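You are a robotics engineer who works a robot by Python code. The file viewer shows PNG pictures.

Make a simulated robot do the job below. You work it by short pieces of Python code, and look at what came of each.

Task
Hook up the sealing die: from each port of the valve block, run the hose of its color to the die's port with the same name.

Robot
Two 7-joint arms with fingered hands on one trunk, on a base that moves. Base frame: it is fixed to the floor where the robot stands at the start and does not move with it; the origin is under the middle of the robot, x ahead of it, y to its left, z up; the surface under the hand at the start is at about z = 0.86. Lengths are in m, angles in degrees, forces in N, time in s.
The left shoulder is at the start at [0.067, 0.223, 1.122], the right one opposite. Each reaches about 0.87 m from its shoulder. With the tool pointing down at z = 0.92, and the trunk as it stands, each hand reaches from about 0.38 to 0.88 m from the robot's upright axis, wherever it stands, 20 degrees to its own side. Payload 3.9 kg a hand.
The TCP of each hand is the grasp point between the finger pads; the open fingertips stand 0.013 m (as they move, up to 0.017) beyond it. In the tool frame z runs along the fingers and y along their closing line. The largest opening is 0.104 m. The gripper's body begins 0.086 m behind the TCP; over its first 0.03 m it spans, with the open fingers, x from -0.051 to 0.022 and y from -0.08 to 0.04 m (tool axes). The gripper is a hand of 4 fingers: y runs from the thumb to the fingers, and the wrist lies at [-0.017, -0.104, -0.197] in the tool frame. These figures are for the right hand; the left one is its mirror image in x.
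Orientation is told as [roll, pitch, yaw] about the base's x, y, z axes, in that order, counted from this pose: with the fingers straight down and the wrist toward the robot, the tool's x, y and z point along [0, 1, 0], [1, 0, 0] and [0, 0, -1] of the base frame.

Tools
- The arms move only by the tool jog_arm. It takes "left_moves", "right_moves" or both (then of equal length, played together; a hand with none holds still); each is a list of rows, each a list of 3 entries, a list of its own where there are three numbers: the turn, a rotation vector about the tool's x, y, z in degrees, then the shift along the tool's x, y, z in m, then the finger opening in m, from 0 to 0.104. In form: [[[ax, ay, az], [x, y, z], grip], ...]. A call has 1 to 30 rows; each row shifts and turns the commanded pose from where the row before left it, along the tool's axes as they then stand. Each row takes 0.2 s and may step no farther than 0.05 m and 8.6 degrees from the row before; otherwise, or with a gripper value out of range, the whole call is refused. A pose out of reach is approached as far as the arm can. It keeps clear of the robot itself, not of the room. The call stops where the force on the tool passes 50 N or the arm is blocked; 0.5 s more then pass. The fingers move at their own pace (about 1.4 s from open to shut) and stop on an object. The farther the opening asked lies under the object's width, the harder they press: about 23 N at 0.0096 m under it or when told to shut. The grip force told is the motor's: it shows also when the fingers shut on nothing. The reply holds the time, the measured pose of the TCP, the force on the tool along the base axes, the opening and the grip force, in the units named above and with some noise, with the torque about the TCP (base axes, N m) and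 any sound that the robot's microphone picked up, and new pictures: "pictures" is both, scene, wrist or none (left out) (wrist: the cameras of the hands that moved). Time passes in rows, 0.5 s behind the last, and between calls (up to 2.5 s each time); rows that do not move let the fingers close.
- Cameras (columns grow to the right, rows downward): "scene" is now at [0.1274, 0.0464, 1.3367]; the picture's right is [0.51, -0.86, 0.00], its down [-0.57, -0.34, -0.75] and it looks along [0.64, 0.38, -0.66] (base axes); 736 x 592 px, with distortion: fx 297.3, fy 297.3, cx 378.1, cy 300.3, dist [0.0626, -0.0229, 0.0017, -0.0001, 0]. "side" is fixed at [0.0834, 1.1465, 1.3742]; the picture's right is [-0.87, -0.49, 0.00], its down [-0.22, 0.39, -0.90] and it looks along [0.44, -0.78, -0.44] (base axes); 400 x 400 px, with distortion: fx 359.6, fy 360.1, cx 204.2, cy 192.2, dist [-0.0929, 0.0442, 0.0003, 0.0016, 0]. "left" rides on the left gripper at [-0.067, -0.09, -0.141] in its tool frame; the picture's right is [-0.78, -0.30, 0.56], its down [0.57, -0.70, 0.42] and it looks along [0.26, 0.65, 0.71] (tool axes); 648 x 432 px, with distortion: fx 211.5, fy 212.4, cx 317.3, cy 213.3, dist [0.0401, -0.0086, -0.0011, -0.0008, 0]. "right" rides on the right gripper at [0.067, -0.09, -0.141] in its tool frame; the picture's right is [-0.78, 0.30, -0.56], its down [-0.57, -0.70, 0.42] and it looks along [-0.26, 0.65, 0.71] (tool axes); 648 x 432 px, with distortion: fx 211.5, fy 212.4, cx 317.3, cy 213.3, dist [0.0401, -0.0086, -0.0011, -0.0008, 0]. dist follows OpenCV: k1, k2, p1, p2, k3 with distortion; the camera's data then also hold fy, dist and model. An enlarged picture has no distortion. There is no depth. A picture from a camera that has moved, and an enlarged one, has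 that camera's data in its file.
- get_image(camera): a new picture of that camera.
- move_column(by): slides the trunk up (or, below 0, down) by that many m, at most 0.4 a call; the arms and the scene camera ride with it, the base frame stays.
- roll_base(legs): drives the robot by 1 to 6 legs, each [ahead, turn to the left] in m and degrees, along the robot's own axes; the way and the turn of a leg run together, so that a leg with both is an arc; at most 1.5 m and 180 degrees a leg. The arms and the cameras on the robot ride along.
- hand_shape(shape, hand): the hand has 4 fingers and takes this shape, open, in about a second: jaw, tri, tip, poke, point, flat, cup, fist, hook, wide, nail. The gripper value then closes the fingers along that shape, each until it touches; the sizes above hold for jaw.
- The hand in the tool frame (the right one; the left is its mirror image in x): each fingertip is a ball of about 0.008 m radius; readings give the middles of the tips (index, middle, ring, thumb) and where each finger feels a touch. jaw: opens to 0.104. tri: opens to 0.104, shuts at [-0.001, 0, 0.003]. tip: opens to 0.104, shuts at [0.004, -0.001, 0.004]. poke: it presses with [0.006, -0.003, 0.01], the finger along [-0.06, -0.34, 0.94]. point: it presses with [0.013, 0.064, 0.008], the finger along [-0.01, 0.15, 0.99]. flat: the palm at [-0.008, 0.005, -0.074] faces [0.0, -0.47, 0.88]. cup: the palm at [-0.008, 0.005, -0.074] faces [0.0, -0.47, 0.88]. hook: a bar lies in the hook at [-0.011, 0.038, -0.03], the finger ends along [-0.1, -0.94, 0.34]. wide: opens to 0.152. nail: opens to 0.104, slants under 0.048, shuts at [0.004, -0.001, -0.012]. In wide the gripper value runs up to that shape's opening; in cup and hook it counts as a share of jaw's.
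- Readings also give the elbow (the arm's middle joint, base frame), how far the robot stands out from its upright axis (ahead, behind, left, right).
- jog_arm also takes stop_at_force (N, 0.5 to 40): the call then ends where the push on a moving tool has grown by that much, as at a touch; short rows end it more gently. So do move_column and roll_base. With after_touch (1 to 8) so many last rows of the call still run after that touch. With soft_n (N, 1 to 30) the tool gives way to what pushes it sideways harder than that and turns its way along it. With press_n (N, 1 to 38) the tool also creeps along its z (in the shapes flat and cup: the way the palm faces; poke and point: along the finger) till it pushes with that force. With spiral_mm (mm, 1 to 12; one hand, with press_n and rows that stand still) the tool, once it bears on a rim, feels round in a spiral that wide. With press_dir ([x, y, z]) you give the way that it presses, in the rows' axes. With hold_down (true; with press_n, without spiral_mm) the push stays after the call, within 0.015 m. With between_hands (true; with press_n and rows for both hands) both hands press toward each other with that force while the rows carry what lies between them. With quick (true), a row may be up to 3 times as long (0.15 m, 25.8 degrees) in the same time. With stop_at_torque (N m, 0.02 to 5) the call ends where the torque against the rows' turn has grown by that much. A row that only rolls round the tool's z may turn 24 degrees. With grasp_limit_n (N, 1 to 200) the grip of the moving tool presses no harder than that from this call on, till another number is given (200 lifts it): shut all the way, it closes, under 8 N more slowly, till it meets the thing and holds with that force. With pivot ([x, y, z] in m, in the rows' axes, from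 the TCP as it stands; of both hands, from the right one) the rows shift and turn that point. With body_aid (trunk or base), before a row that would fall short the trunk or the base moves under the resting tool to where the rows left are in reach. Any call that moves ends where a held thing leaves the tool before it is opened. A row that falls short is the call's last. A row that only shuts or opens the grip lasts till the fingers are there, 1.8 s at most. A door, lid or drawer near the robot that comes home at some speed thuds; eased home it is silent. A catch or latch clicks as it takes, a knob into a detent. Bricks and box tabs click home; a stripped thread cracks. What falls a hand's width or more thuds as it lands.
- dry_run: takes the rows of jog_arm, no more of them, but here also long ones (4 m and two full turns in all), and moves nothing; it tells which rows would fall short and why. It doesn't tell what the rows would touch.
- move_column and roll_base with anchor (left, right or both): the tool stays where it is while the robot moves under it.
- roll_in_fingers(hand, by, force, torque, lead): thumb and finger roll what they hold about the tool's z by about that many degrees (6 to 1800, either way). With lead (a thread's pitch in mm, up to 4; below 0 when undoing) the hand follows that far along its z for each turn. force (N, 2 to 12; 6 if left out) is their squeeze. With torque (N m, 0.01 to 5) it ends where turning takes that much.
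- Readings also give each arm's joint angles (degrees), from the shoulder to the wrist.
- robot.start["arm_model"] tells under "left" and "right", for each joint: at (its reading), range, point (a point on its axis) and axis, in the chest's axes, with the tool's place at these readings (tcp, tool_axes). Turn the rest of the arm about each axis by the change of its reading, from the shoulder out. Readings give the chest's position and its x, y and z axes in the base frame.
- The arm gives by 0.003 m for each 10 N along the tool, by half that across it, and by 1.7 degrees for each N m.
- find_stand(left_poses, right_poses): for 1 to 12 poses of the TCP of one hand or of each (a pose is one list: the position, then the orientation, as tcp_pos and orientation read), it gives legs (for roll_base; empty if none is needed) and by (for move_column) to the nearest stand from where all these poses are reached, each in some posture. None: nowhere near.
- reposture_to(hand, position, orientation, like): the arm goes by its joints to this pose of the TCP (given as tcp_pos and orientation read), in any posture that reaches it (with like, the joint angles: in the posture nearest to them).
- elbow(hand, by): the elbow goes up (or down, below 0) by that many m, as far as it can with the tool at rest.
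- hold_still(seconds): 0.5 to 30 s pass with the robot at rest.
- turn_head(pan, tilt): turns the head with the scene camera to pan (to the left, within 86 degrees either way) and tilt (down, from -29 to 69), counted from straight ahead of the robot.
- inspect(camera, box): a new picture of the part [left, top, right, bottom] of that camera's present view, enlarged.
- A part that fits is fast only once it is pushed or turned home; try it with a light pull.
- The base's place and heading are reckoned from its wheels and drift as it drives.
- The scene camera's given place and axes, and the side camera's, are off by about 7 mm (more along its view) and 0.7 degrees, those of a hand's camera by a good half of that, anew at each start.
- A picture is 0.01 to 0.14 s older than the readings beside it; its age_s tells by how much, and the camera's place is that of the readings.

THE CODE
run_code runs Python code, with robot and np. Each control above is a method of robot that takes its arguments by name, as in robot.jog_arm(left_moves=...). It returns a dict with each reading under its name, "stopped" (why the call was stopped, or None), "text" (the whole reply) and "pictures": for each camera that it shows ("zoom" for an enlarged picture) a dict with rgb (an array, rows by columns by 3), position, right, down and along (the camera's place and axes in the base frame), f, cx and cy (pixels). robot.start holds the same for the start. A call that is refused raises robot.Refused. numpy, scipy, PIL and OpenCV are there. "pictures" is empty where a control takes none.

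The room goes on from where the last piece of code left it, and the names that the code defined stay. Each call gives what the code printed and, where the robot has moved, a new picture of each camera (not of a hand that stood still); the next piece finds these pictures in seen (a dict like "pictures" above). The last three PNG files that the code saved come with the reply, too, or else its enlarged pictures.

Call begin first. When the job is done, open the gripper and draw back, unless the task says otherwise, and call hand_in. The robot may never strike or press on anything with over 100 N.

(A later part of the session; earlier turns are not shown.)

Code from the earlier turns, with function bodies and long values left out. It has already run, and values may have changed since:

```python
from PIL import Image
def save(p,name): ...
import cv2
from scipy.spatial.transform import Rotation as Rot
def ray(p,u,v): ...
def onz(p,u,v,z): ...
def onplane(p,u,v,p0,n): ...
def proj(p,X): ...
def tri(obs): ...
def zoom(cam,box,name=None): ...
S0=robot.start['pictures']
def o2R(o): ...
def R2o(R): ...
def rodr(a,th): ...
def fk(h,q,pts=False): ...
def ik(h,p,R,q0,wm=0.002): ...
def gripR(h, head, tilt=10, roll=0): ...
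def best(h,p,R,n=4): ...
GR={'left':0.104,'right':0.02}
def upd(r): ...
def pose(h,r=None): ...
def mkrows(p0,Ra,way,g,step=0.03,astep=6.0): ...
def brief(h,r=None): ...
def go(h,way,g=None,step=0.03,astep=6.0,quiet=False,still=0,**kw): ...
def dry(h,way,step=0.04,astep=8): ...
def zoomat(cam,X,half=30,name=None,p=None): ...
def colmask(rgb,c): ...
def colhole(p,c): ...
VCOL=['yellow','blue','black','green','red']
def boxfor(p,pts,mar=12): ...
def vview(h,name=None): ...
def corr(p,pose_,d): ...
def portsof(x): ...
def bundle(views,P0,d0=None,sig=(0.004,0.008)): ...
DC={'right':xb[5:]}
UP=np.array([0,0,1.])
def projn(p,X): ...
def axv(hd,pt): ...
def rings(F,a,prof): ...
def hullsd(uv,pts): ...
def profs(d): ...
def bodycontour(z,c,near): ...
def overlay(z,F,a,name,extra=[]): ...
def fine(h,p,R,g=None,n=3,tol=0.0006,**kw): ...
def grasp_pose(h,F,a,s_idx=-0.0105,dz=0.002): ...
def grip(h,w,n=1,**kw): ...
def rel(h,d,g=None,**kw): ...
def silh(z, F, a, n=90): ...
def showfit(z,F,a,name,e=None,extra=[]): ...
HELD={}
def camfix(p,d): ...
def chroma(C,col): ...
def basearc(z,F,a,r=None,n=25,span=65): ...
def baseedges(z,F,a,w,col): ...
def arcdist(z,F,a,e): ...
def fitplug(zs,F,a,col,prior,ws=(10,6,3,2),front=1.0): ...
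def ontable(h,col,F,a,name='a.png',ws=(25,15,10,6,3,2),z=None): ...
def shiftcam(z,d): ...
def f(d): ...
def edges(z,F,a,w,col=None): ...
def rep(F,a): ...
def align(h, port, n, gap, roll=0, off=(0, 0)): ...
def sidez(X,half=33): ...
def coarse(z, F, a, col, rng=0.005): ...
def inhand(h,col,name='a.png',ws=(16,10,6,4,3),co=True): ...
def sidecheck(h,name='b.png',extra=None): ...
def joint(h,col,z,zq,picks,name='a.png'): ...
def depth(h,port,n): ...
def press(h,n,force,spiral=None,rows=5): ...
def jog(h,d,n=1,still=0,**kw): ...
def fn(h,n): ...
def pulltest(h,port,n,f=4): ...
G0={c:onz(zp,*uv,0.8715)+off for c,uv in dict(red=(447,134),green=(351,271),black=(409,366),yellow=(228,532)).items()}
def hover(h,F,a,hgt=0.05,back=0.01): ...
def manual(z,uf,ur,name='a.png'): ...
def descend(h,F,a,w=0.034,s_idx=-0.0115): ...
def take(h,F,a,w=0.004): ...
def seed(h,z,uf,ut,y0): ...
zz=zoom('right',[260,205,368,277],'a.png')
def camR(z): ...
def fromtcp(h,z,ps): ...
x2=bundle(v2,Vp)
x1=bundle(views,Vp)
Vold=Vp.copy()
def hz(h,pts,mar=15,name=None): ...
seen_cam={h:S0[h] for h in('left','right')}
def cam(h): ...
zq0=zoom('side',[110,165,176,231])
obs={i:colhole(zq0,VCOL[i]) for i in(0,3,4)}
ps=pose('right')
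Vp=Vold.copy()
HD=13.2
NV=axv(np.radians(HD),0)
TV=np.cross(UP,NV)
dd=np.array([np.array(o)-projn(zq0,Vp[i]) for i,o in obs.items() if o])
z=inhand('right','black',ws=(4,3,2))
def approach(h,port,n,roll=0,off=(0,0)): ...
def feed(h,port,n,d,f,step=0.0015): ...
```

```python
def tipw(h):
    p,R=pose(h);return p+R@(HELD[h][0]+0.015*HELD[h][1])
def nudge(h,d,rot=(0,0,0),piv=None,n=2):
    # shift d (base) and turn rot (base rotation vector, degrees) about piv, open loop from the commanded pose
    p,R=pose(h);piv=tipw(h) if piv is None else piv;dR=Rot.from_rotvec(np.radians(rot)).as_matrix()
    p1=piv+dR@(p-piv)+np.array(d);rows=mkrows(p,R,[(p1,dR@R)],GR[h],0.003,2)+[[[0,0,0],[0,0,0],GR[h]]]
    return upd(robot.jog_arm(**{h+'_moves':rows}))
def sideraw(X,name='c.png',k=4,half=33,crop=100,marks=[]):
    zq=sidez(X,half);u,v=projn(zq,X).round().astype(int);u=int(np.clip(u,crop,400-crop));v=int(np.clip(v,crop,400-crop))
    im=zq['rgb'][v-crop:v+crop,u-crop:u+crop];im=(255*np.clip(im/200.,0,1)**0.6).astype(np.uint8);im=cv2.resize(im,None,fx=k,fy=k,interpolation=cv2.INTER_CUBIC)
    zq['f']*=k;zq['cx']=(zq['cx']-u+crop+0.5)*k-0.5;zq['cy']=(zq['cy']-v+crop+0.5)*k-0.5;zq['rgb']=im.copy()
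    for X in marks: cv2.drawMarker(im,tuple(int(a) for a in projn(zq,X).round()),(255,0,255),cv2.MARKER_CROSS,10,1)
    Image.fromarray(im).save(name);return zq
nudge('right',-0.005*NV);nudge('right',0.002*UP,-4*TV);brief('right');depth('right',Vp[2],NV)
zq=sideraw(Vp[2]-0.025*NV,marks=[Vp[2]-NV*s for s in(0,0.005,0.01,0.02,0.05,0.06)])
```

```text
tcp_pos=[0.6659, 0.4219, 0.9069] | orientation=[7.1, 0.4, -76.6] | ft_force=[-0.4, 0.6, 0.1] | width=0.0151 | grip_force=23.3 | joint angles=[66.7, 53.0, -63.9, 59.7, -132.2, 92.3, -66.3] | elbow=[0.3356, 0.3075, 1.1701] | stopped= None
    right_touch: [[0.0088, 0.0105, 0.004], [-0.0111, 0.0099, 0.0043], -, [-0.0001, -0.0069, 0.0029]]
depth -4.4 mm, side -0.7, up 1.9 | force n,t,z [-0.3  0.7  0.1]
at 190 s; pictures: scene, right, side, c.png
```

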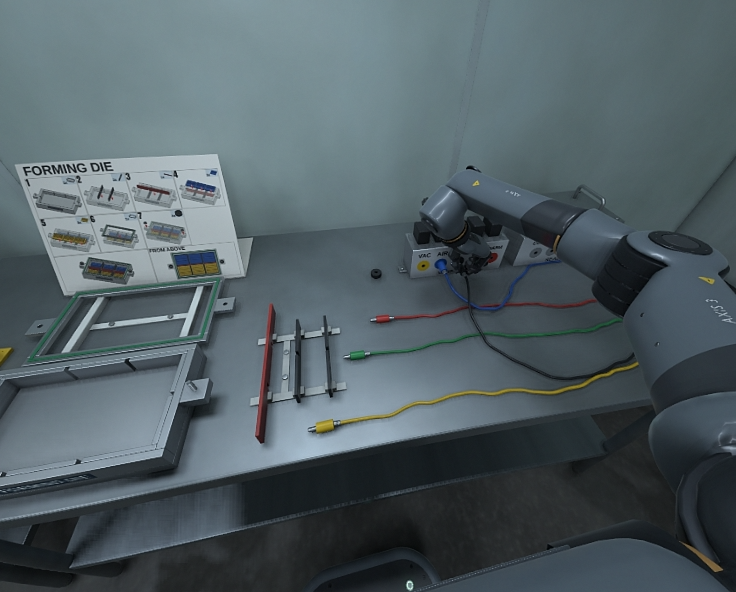

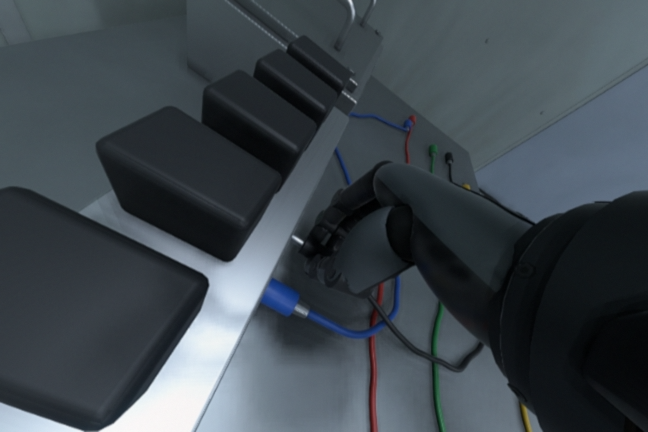

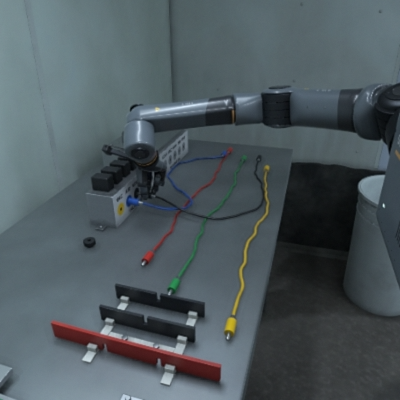

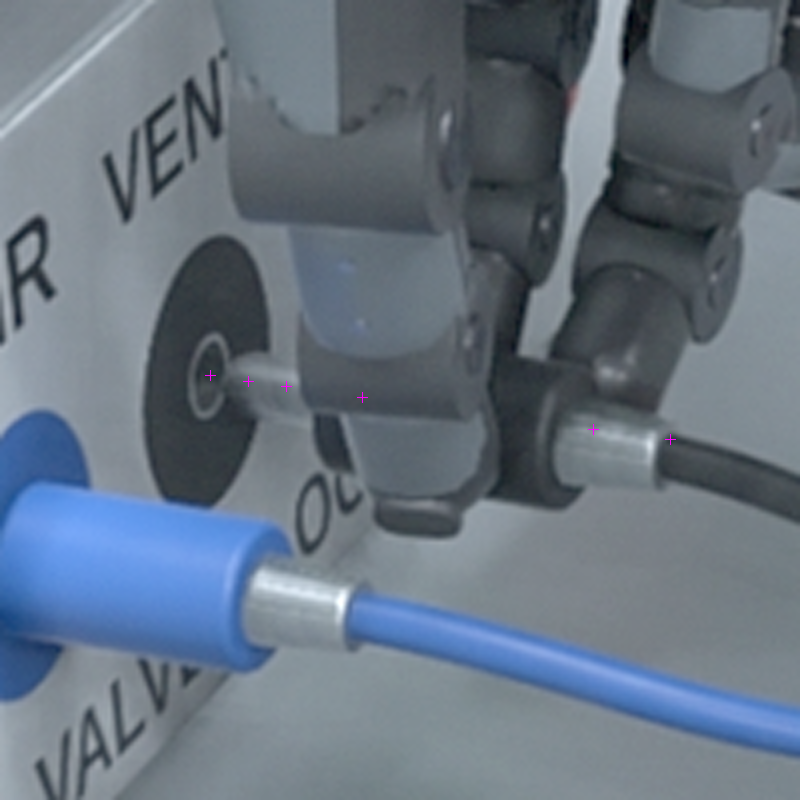

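```python
feed('right',Vp[2],NV,0.016,7)
zq=sideraw(Vp[2]-0.025*NV,marks=[Vp[2]-NV*s for s in(0,0.005,0.01,0.02,0.05,0.06)])
```

```text
tcp_pos=[0.6776, 0.4242, 0.9066] | orientation=[7.0, 0.4, -76.7] | ft_force=[-3.6, -0.3, 0.6] | width=0.0154 | grip_force=23.3 | joint angles=[68.0, 50.2, -64.0, 54.2, -132.8, 91.1, -68.4] | elbow=[0.3407, 0.326, 1.1687] | stopped= None
    right_touch: [[0.0083, 0.0098, 0.0038], [-0.0104, 0.01, 0.0046], -, [-0.0013, -0.0075, 0.0034]]
depth 7.5 mm, side -1.2, up 1.6 | force n,t,z [-3.6  0.5  0.6]
at 192 s; pictures: scene, right, side, c.png
```

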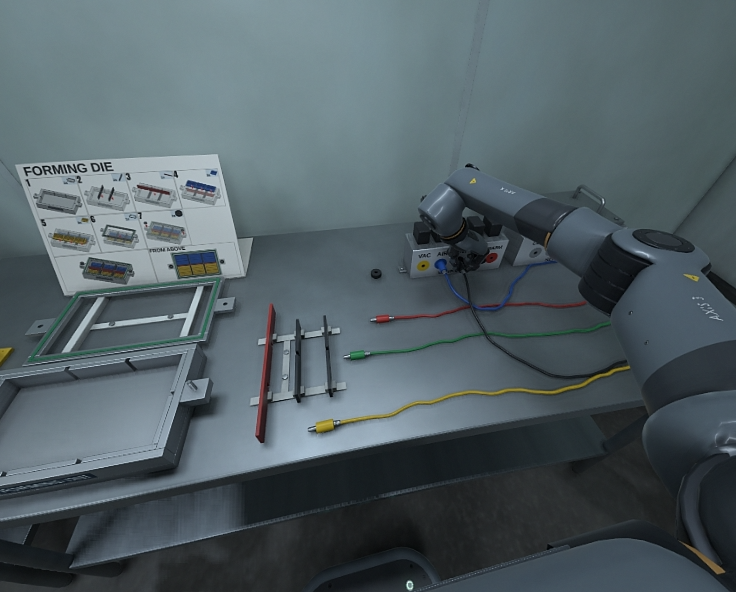

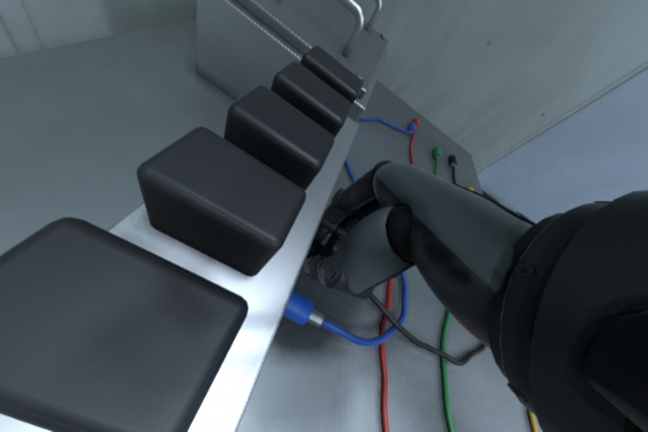

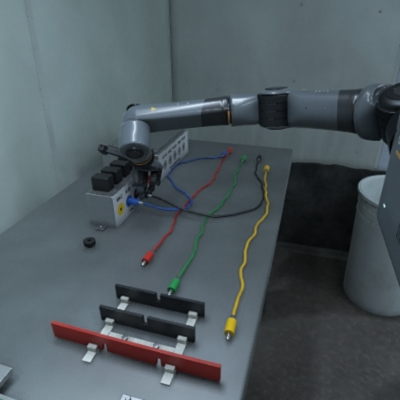

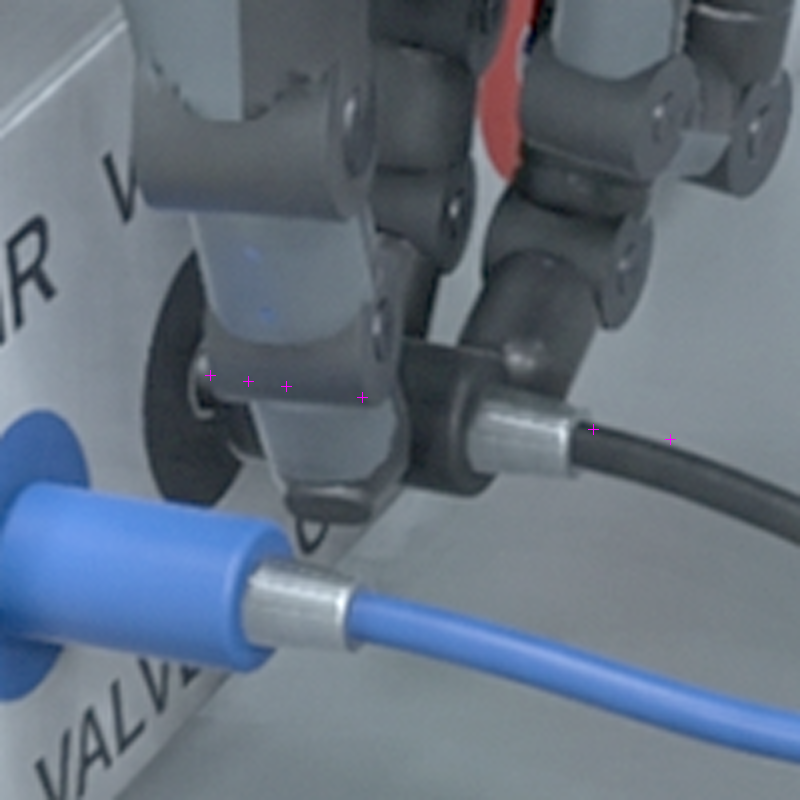

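```python
feed('right',Vp[2],NV,0.012,22,step=0.001)
zq=sideraw(Vp[2]-0.025*NV,marks=[Vp[2]-NV*s for s in(0,0.041)]+[Vp[1]-0.041*NV])
```

```text
tcp_pos=[0.6863, 0.4254, 0.9064] | orientation=[6.7, 0.3, -76.9] | ft_force=[-16.0, -3.4, 1.4] | width=0.0153 | grip_force=23.1 | joint angles=[69.1, 47.6, -64.1, 49.4, -133.3, 90.2, -70.2] | elbow=[0.3431, 0.3371, 1.171] | stopped= None
    right_touch: [[0.0078, 0.0099, 0.0041], [-0.0106, 0.0103, 0.0042], -, [-0.001, -0.007, 0.0027]]
    heard: snap
depth 16.2 mm, side -2.1, up 1.2 | force n,t,z [-16.4   0.3   1.4]
at 195 s; pictures: scene, right, side, c.png
```

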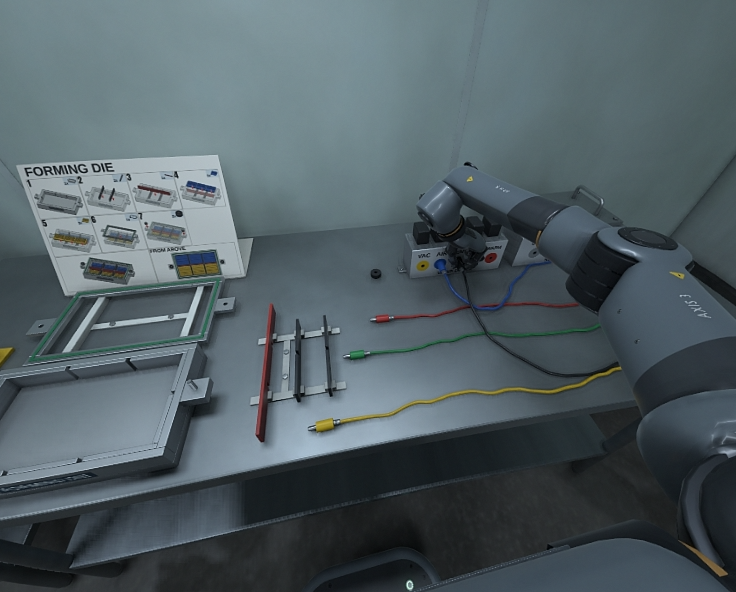

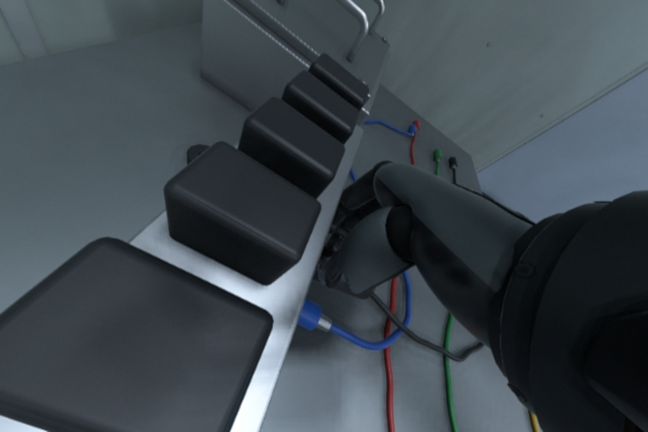

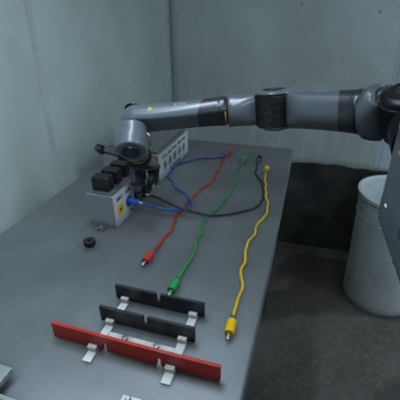

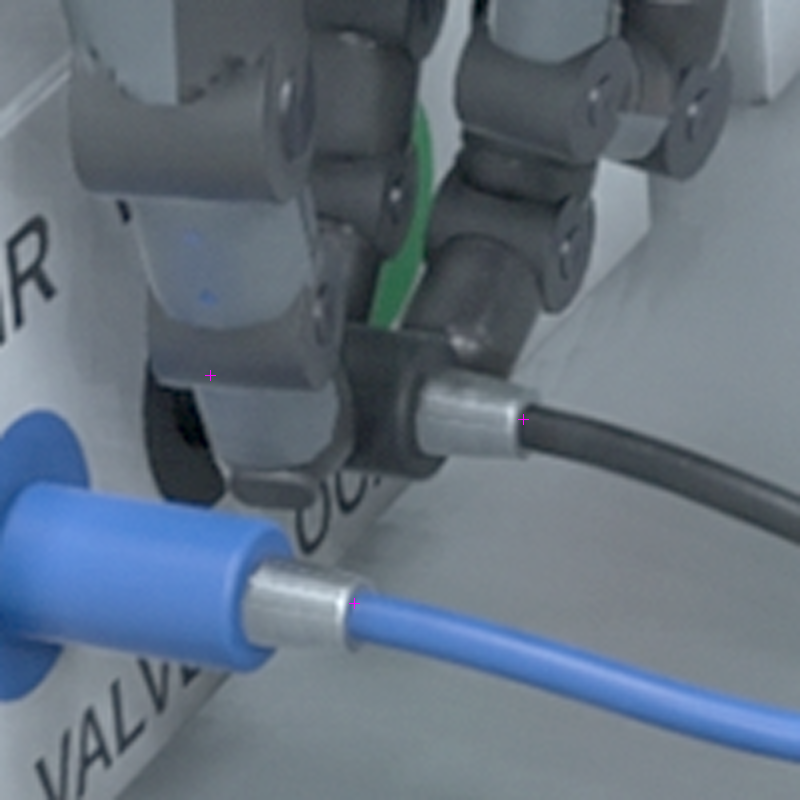

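```python
def pulltest(h,port,n,f=4):
    if fn(h,n)<-8: jog(h,-0.003*n,n=3,still=2)
    for i in range(12):
        r=jog(h,-0.001*n,still=2)
        if 'heard' in r['text'] or r['stopped']: brief(h)
        if fn(h,n)>f: break
    depth(h,port,n);ok=fn(h,n)>f;print('holds' if ok else 'NOT holding');jog(h,0.0015*n,still=1);return ok
def leave(h,n):
    grip(h,0.028);rel(h,0.035*UP-0.005*n,step=0.01,quiet=True,stop_at_force=5);rel(h,-0.06*n+0.03*UP,quiet=True)
if pulltest('right',Vp[2],NV):
    leave('right',NV)
    z=hz('right',[Vp[2]+0.015*NV,Vp[2]-0.04*NV,Vp[1]-0.04*NV],15,'b.png')
    ph,Rh=hover('right',G0['green'],TV,0.07)
    go('right',[(np.array([0.5,0.55,0.99]),gripR('right',60)),(ph,Rh)],0.034)
    z=hz('right',[G0['green']+0.015*TV,G0['green']-0.035*TV],25)
    Fg,ag,z=ontable('right','green',coarse(z,G0['green'],TV,'green',0.008),TV,'a.png',ws=(10,6,3,2),z=z)
```

```text
depth 14.0 mm, side 1.0, up 1.6 | force n,t,z [ 4.9 -1.6  2.2]
holds
tcp_pos=[0.409, 0.6596, 0.9463] | orientation=[5.8, -0.3, 13.2] | ft_force=[-0.1, 0.1, -0.7] | width=0.0359 | grip_force=0.1 | joint angles=[67.0, 65.2, -66.9, 123.1, -129.9, 72.5, -98.3] | elbow=[0.3145, 0.2628, 1.1979] | stopped= None
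green F [0.4061 0.6888 0.8708] head 102.8 pitch 1.0
at 212 s; pictures: scene, right, side, b.png, a.png
```

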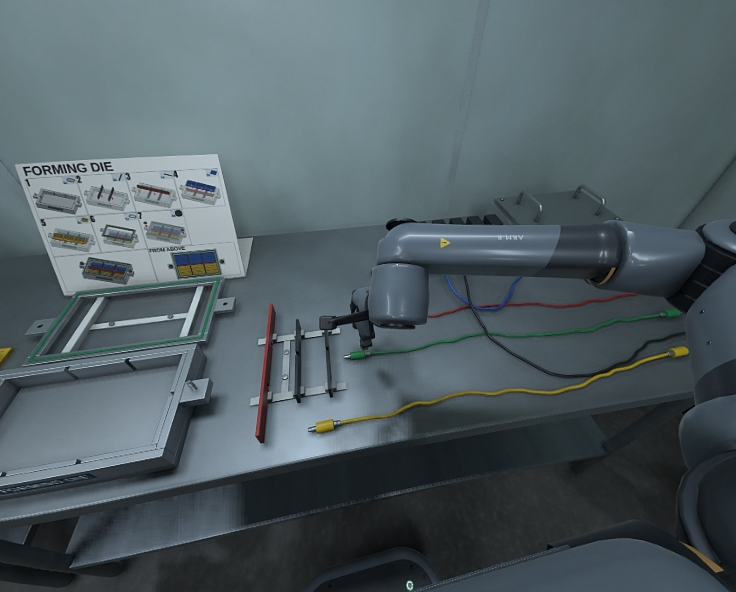

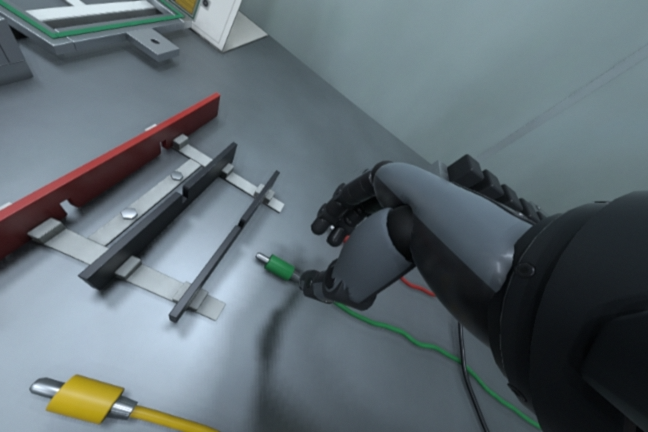

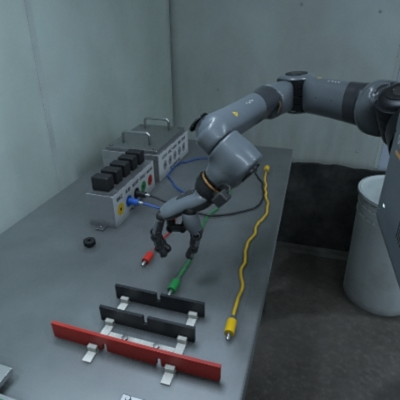

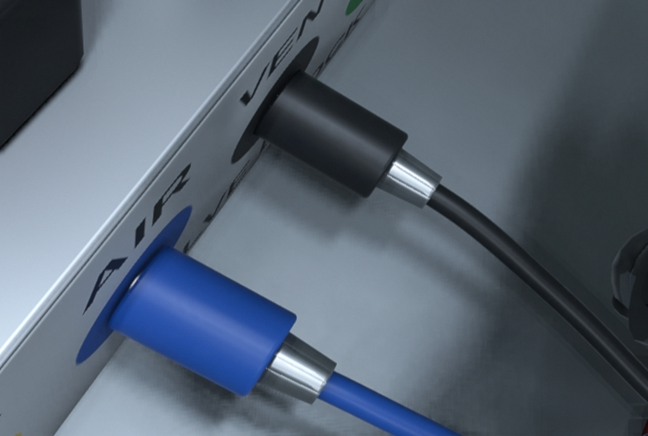

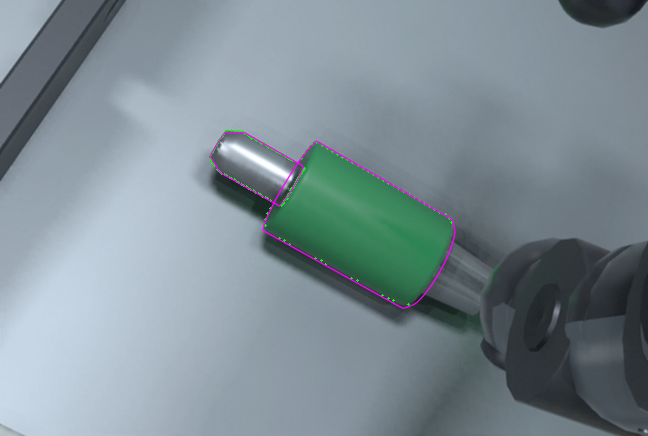

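```python
TILT=7
pg,Rg=descend('right',Fg,ag)
take('right',Fg,ag)
r=rel('right',[0,0,0.03],step=0.008,quiet=True)
z=inhand('right','green','c.png',ws=(10,6,4,3))
p1,R1=align('right',Vp[3],NV,0.05);p,R=pose('right')
way=[(p+0.05*UP-0.02*TV,R),(np.array([0.50,0.52,0.97]),gripR('right',60,TILT)),(p1+[0,0,0.055],R1),(p1+0.015*UP,R1)]
go('right',way,step=0.015,astep=4)
z=inhand('right','green',ws=(10,6,4,3));zq=sidecheck('right')
```

```text
tcp_pos=[0.4109, 0.6716, 0.8745] | orientation=[7.0, -0.2, 13.0] | ft_force=[0.7, 0.1, 1.6] | width=0.0335 | grip_force=0.0 | joint angles=[61.3, 59.0, -72.1, 118.2, -140.9, 68.0, -94.0] | elbow=[0.3188, 0.2782, 1.1601] | stopped= stopped in row 10 (right hand): the force on the tool changed by as much as was asked; the commanded pose now lies on the row's line, as far along as the tool got
    right_touch: [-, [-0.0161, 0.0216, 0.0114], -, -]
    stopped in row 10 (right hand): the force on the tool changed by as much as was asked; the commanded pose now lies on the row's line, as far along as the tool got
expected z 0.8744979650197542
tcp_pos=[0.4084, 0.6686, 0.8739] | orientation=[7.1, 0.3, 12.9] | ft_force=[-0.5, -0.2, 0.1] | mean force=[0.34, -0.26, 1.16] | width=0.0163 | grip_force=22.8 | joint angles=[61.3, 59.2, -72.0, 118.1, -140.2, 67.7, -94.3] | elbow=[0.3173, 0.2761, 1.161] | stopped= None
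    right_touch: [[0.0078, 0.0107, 0.0039], [-0.0107, 0.0102, 0.0039], -, [-0.0005, -0.0069, 0.0031]]
held (array([0.0197, 0.0023, 0.0055]), array([0.9943, 0.0025, 0.1069]))
tips [[0.0074, 0.016, 0.0027], [-0.011, 0.0152, 0.0033], [0.0001, -0.0123, 0.0005]] y0 0.0016
in hand F [0.0189 0.0021 0.0077] axis [0.9882 0.0531 0.1437] tip [0.0337 0.0029 0.0098] pitch in base -1.2
tcp_pos=[0.6315, 0.3681, 0.9234] | orientation=[8.5, -0.6, -73.6] | ft_force=[-0.3, 0.9, -0.2] | width=0.0141 | grip_force=22.9 | joint angles=[62.5, 68.5, -64.3, 77.5, -128.9, 90.3, -65.1] | elbow=[0.2981, 0.2407, 1.1937] | stopped= None
    right_touch: [[0.0085, 0.0111, 0.0038], [-0.0109, 0.0102, 0.0045], -, [-0.0008, -0.0068, 0.0031]]
tips [[0.0084, 0.0164, 0.0038], [-0.0108, 0.0153, 0.003], [0.0002, -0.012, 0.0015]] y0 0.0019
in hand F [0.0183 0.0022 0.0081] axis [0.9968 0.0115 0.0795] tip [0.0333 0.0023 0.0093] pitch in base 3.9
at 232 s; pictures: scene, right, side, c.png, a.png, b.png
```

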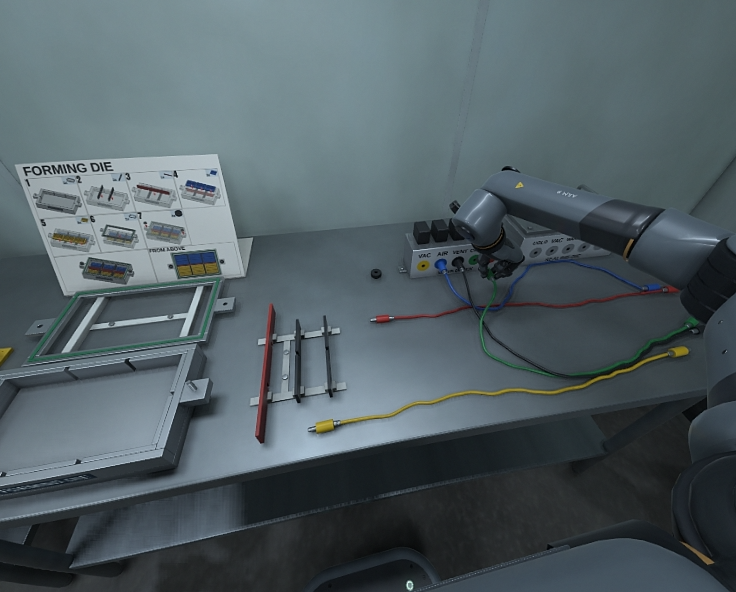

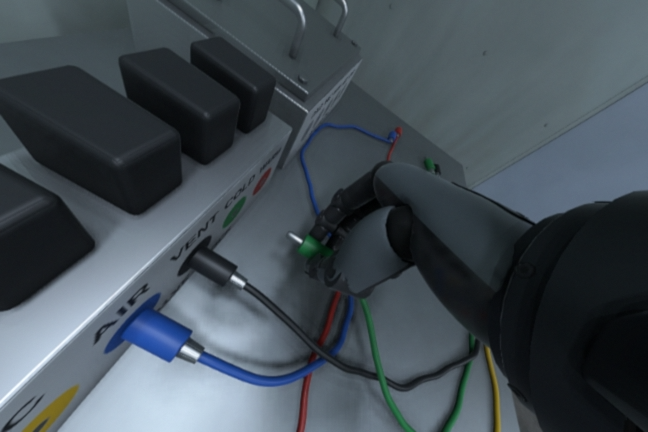

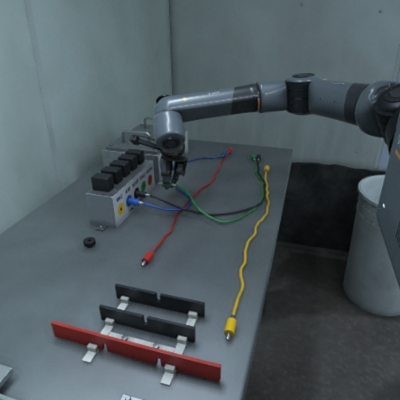

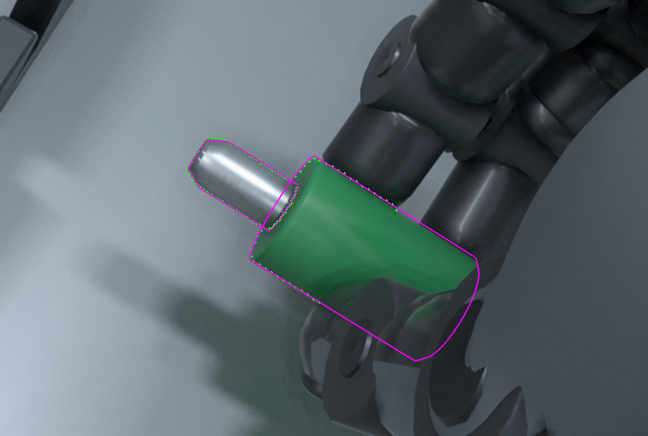

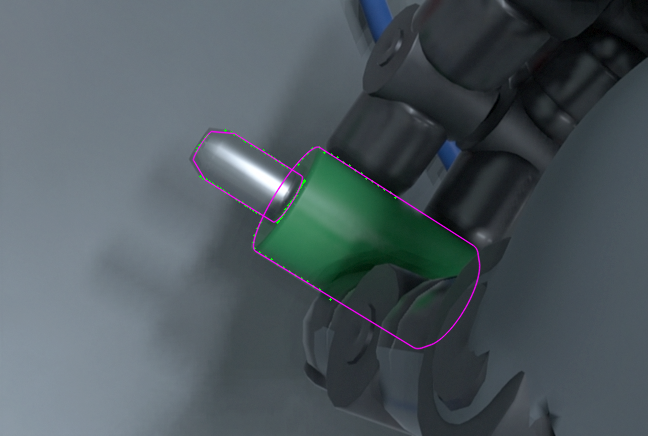

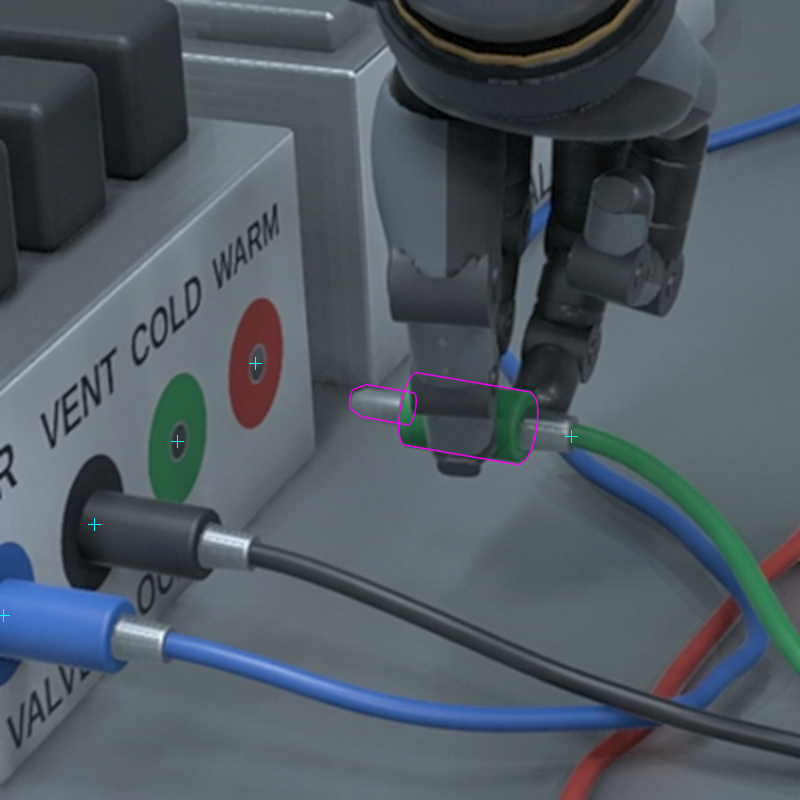

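```python
def setpitch(h,az):
    Ft,at=HELD[h];tip=Ft+0.015*at;at=at.copy();at[2]=az;at/=np.linalg.norm(at);HELD[h]=(tip-0.015*at,at)
setpitch('right',0.12)
p1,R1=approach('right',Vp[3],NV,off=(0,0.001));brief('right')
zq=sideraw(Vp[3]-0.025*NV,marks=[Vp[3]-NV*s for s in(0,0.005,0.01,0.02,0.05,0.06)])
```

```text
depth -5.6 mm, side -0.3, up 1.4 | force n,t,z [-0.2  0.5 -0.2]
tcp_pos=[0.6746, 0.3752, 0.9079] | orientation=[7.1, 0.3, -76.2] | ft_force=[-0.3, 0.4, -0.2] | width=0.0153 | grip_force=22.9 | joint angles=[65.7, 57.8, -64.9, 59.5, -130.6, 88.3, -69.8] | elbow=[0.3271, 0.2874, 1.1788] | stopped= None
    right_touch: [[0.008, 0.0109, 0.0035], [-0.0113, 0.0104, 0.0034], -, [-0.0001, -0.0072, 0.003]]
at 237 s; pictures: scene, right, side, c.png
```

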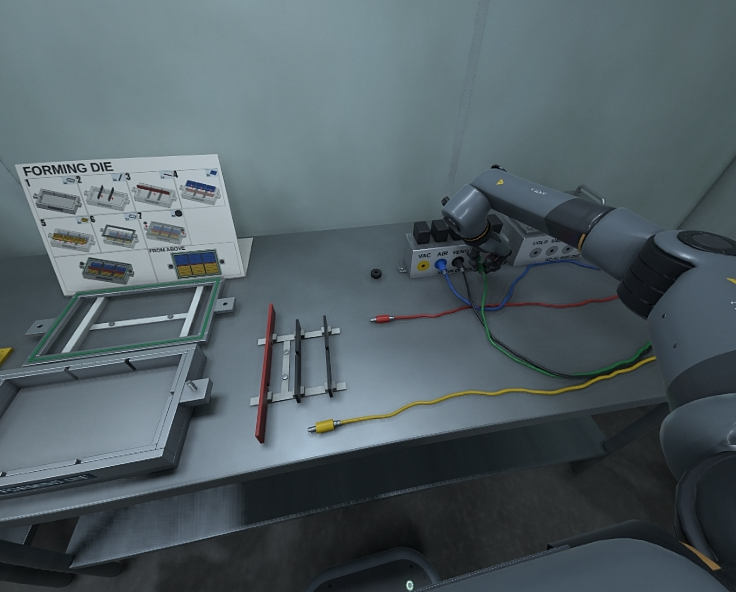

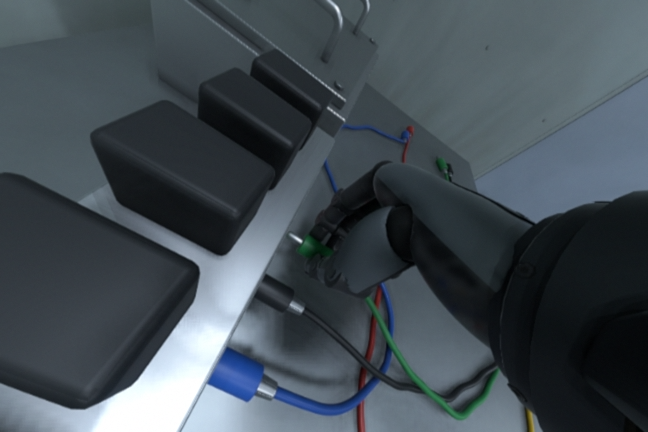

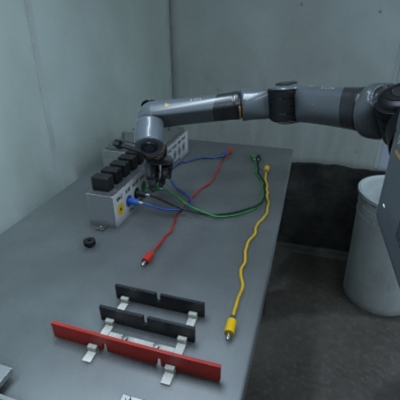

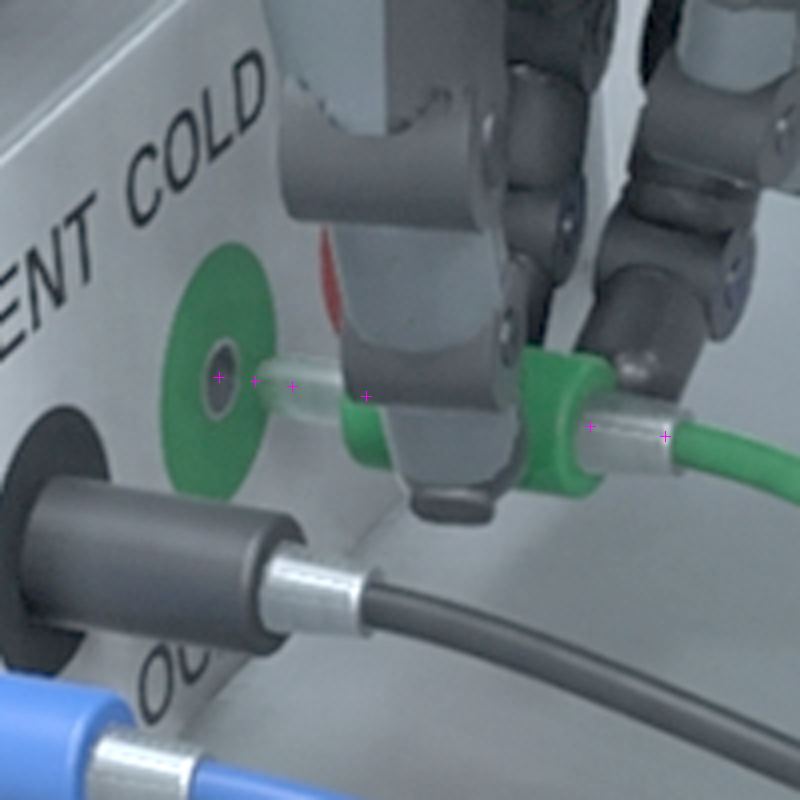

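```python
def home(h,port,n):
    d=depth(h,port,n)
    for k in range(3):
        r=jog(h,n*max(0.003,0.0185-d),n=int(np.ceil(max(0.003,0.0185-d)/0.001)),stop_at_force=max(4,22+fn(h,n)));brief(h);d=depth(h,port,n)
        if 'snap' in r['text'] or r['stopped'] or fn(h,n)<-18: break
    return 'snap' in r['text']
d=feed('right',Vp[3],NV,0.016,7)
if d>0.005: print('snap:',home('right',Vp[3],NV))
zq=sideraw(Vp[3]-0.025*NV,marks=[Vp[3]-NV*s for s in(0,0.041)]+[Vp[2]-0.041*NV])
```

```text
tcp_pos=[0.688, 0.3784, 0.9068] | orientation=[7.1, 0.2, -76.2] | ft_force=[-2.9, -2.0, 0.3] | width=0.0151 | grip_force=22.6 | joint angles=[67.0, 54.5, -65.0, 53.5, -131.2, 87.0, -72.1] | elbow=[0.3324, 0.3064, 1.1767] | stopped= None
    right_touch: [[0.0082, 0.0106, 0.0041], [-0.011, 0.0098, 0.0042], -, [-0.0015, -0.0069, 0.0028]]
depth 8.2 mm, side -0.3, up 0.3 | force n,t,z [-3.3 -1.3  0.3]
depth 8.2 mm, side -0.3, up 0.3 | force n,t,z [-3.3 -1.3  0.3]
tcp_pos=[0.6949, 0.3793, 0.908] | orientation=[7.0, 0.1, -76.3] | ft_force=[-9.6, -2.2, 1.3] | width=0.0151 | grip_force=22.4 | joint angles=[67.9, 52.5, -65.0, 49.8, -131.6, 86.4, -73.5] | elbow=[0.335, 0.3155, 1.1749] | stopped= None
    right_touch: [[0.0079, 0.0094, 0.0038], [-0.0107, 0.0094, 0.0044], -, [-0.0013, -0.0069, 0.0023]]
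    heard: snap
depth 15.1 mm, side -1.1, up 1.4 | force n,t,z [-9.8  0.1  1.3]
snap: True
at 242 s; pictures: scene, right, side, c.png
```

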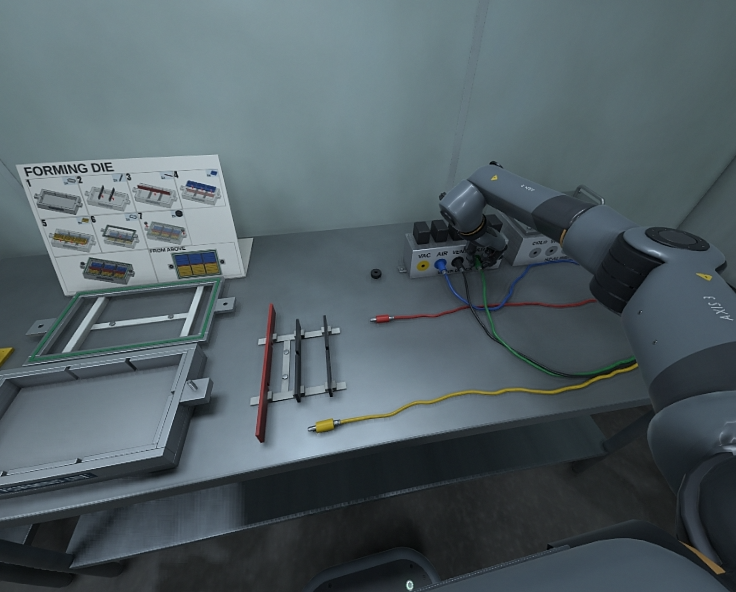

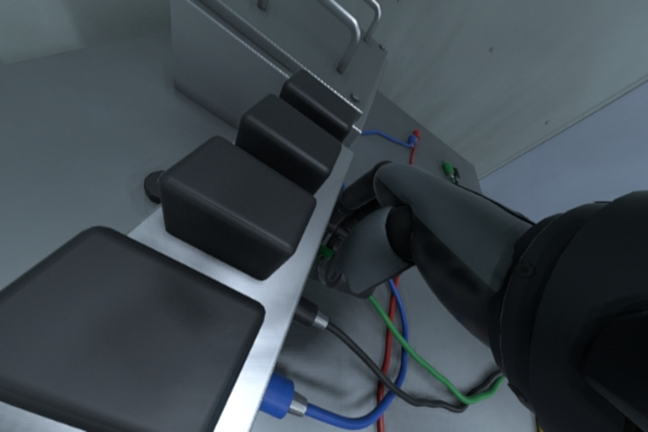

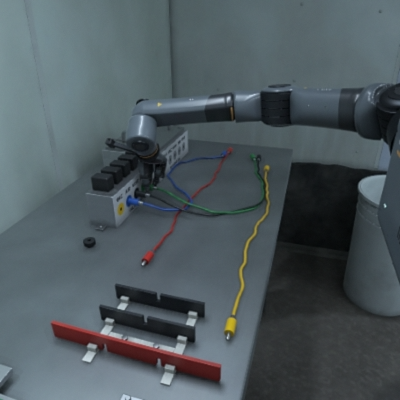

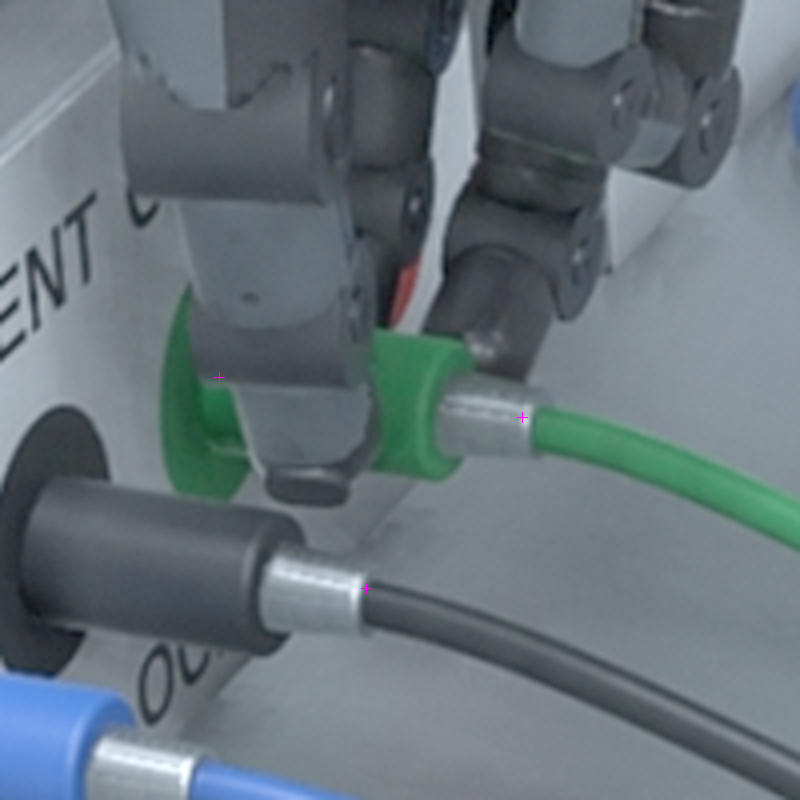

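```python
def seat(h,port,n,f=18):
    for k in range(4):
        if fn(h,n)<-f: break
        r=jog(h,0.0015*n,n=2,still=2);depth(h,port,n)
        if 'heard' in r['text'] or r['stopped']: brief(h)
seat('right',Vp[3],NV)
zq=sideraw(Vp[3]-0.025*NV,marks=[Vp[3]-NV*s for s in(0,0.041)]+[Vp[2]-0.041*NV])
if pulltest('right',Vp[3],NV):
    leave('right',NV)
    z=hz('right',[Vp[3]+0.015*NV,Vp[3]-0.04*NV,Vp[1]-0.04*NV,Vp[1]],10,'b.png')
```

```text
depth 16.9 mm, side -2.4, up 1.5 | force n,t,z [-11.4   0.5   1.5]
depth 16.9 mm, side -2.3, up 1.5 | force n,t,z [-13.   -0.2   1.6]
depth 17.2 mm, side -2.4, up 1.5 | force n,t,z [-15.7   0.    2. ]
depth 18.9 mm, side -1.5, up 1.3 | force n,t,z [-18.3   0.8   0.2]
depth 15.6 mm, side -0.0, up 1.7 | force n,t,z [ 5.4 -3.1  2.6]
holds
at 259 s; pictures: scene, right, side, c.png, b.png
```

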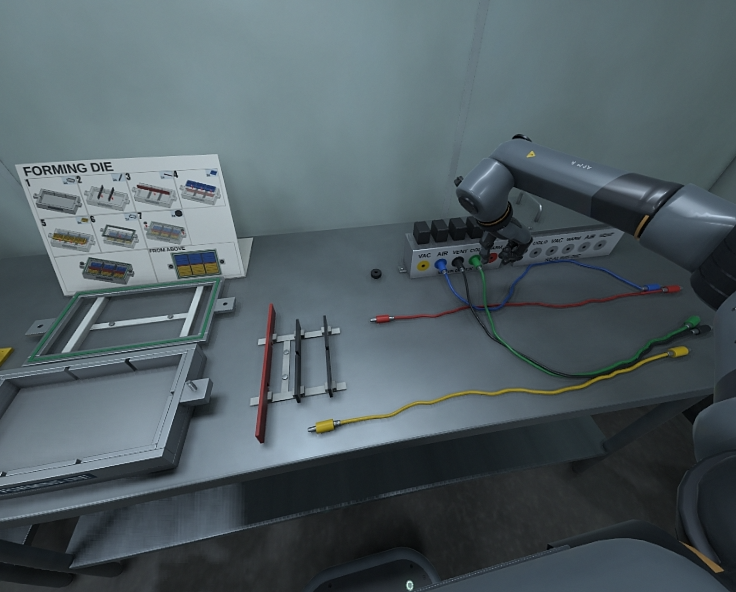

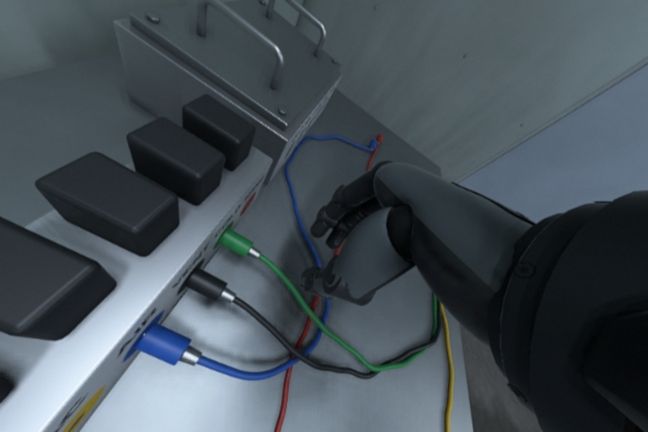

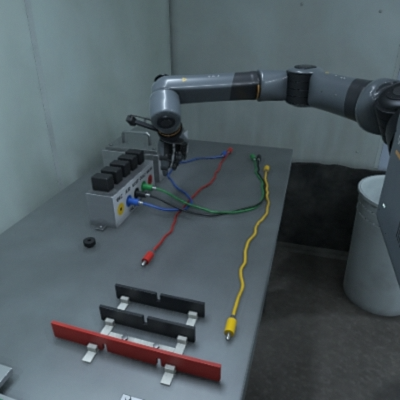

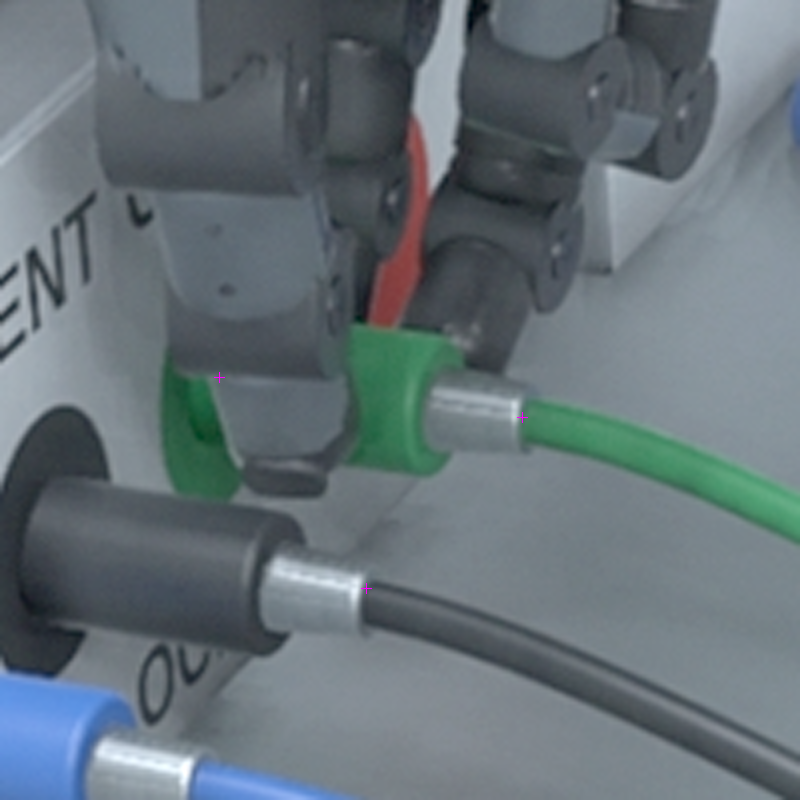

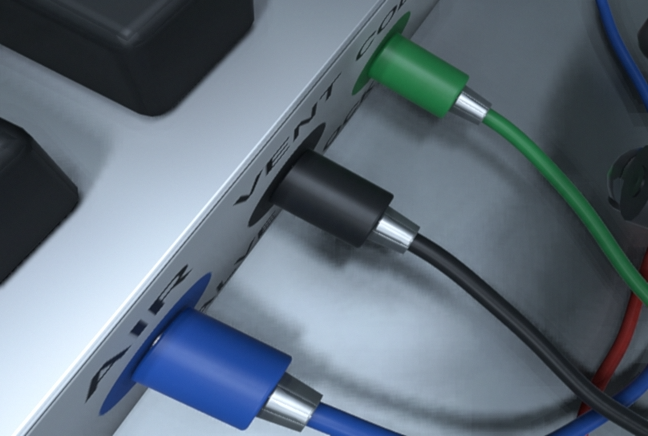

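```python
def regrip(h,F,n,roll=0,s_idx=-0.0115,dz=-0.001,tilt=10,w=0.029):
    global TILT
    t0=TILT;TILT=tilt;pg,Rg=grasp_pose(h,F,n,s_idx=s_idx,dz=dz);TILT=t0
    dR=rodr(n,np.radians(roll));pg=F+dR@(pg-F);Rg=dR@Rg;u=dR@UP
    p,R=pose(h);go(h,[(pg+0.04*u-0.02*n+0.015*UP,Rg)],w,quiet=True);fine(h,pg+0.025*u,Rg,w)
    r=go(h,[(pg,Rg)],step=0.005,stop_at_force=3,still=1)
    if r['stopped']: return False
    grip(h,0.02);grip(h,0.004,3);brief(h)
    p,R=pose(h);HELD[h]=(R.T@(F-p),R.T@n);return True
if regrip('right',Vp[1]-0.001*NV-0.001*TV,NV,roll=-10):
    depth('right',Vp[1],NV);jog('right',0.004*NV,n=4,still=2);depth('right',Vp[1],NV);brief('right');seat('right',Vp[1],NV)
zq=sideraw(Vp[1]-0.025*NV,marks=[Vp[1]-NV*s for s in(0,0.041)]+[Vp[2]-0.041*NV])
```

```text
tcp_pos=[0.6708, 0.4721, 0.9045] | orientation=[10.1, -10.0, -76.8] | ft_force=[0.1, -0.6, -0.4] | width=0.0286 | grip_force=0.0 | joint angles=[72.4, 42.2, -72.8, 54.2, -138.6, 95.8, -58.5] | elbow=[0.3473, 0.3714, 1.1727] | stopped= None
tcp_pos=[0.6712, 0.4722, 0.904] | orientation=[9.5, -10.0, -76.7] | ft_force=[-0.3, -0.4, 0.0] | mean force=[0.4, -0.47, 0.08] | width=0.011 | grip_force=18.3 | joint angles=[72.5, 41.8, -72.7, 53.5, -138.5, 95.8, -59.1] | elbow=[0.3508, 0.3721, 1.174] | stopped= None
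    right_touch: [[0.0074, 0.011, 0.0035], [-0.011, 0.0089, 0.0031], -, [0.0005, -0.0076, 0.0015]]
depth 14.0 mm, side -1.0, up 0.0 | force n,t,z [ 0.3 -0.5  0.1]
depth 15.1 mm, side -1.9, up -0.6 | force n,t,z [-7.3 -0.2 -0.1]
tcp_pos=[0.6725, 0.4717, 0.9034] | orientation=[9.5, -10.0, -76.9] | ft_force=[-6.3, -2.1, 0.1] | mean force=[-7.09, -1.84, -0.06] | width=0.0109 | grip_force=16.4 | joint angles=[72.7, 41.1, -72.7, 52.1, -138.5, 95.5, -59.7] | elbow=[0.3492, 0.3749, 1.1756] | stopped= None
    right_touch: [[0.008, 0.0092, 0.0034], [-0.0108, 0.0085, 0.0021], -, [-0.0003, -0.008, 0.002]]
depth 15.5 mm, side -2.0, up -0.4 | force n,t,z [-9.7 -0.7 -0.1]
depth 16.1 mm, side -2.4, up -2.1 | force n,t,z [-11.8  -1.5  -0.1]
depth 17.6 mm, side -2.1, up 0.3 | force n,t,z [-14.9  -1.1  -1. ]
depth 17.3 mm, side -0.0, up -0.8 | force n,t,z [-16.2  -0.9  -1.6]
at 271 s; pictures: scene, right, side, c.png
```

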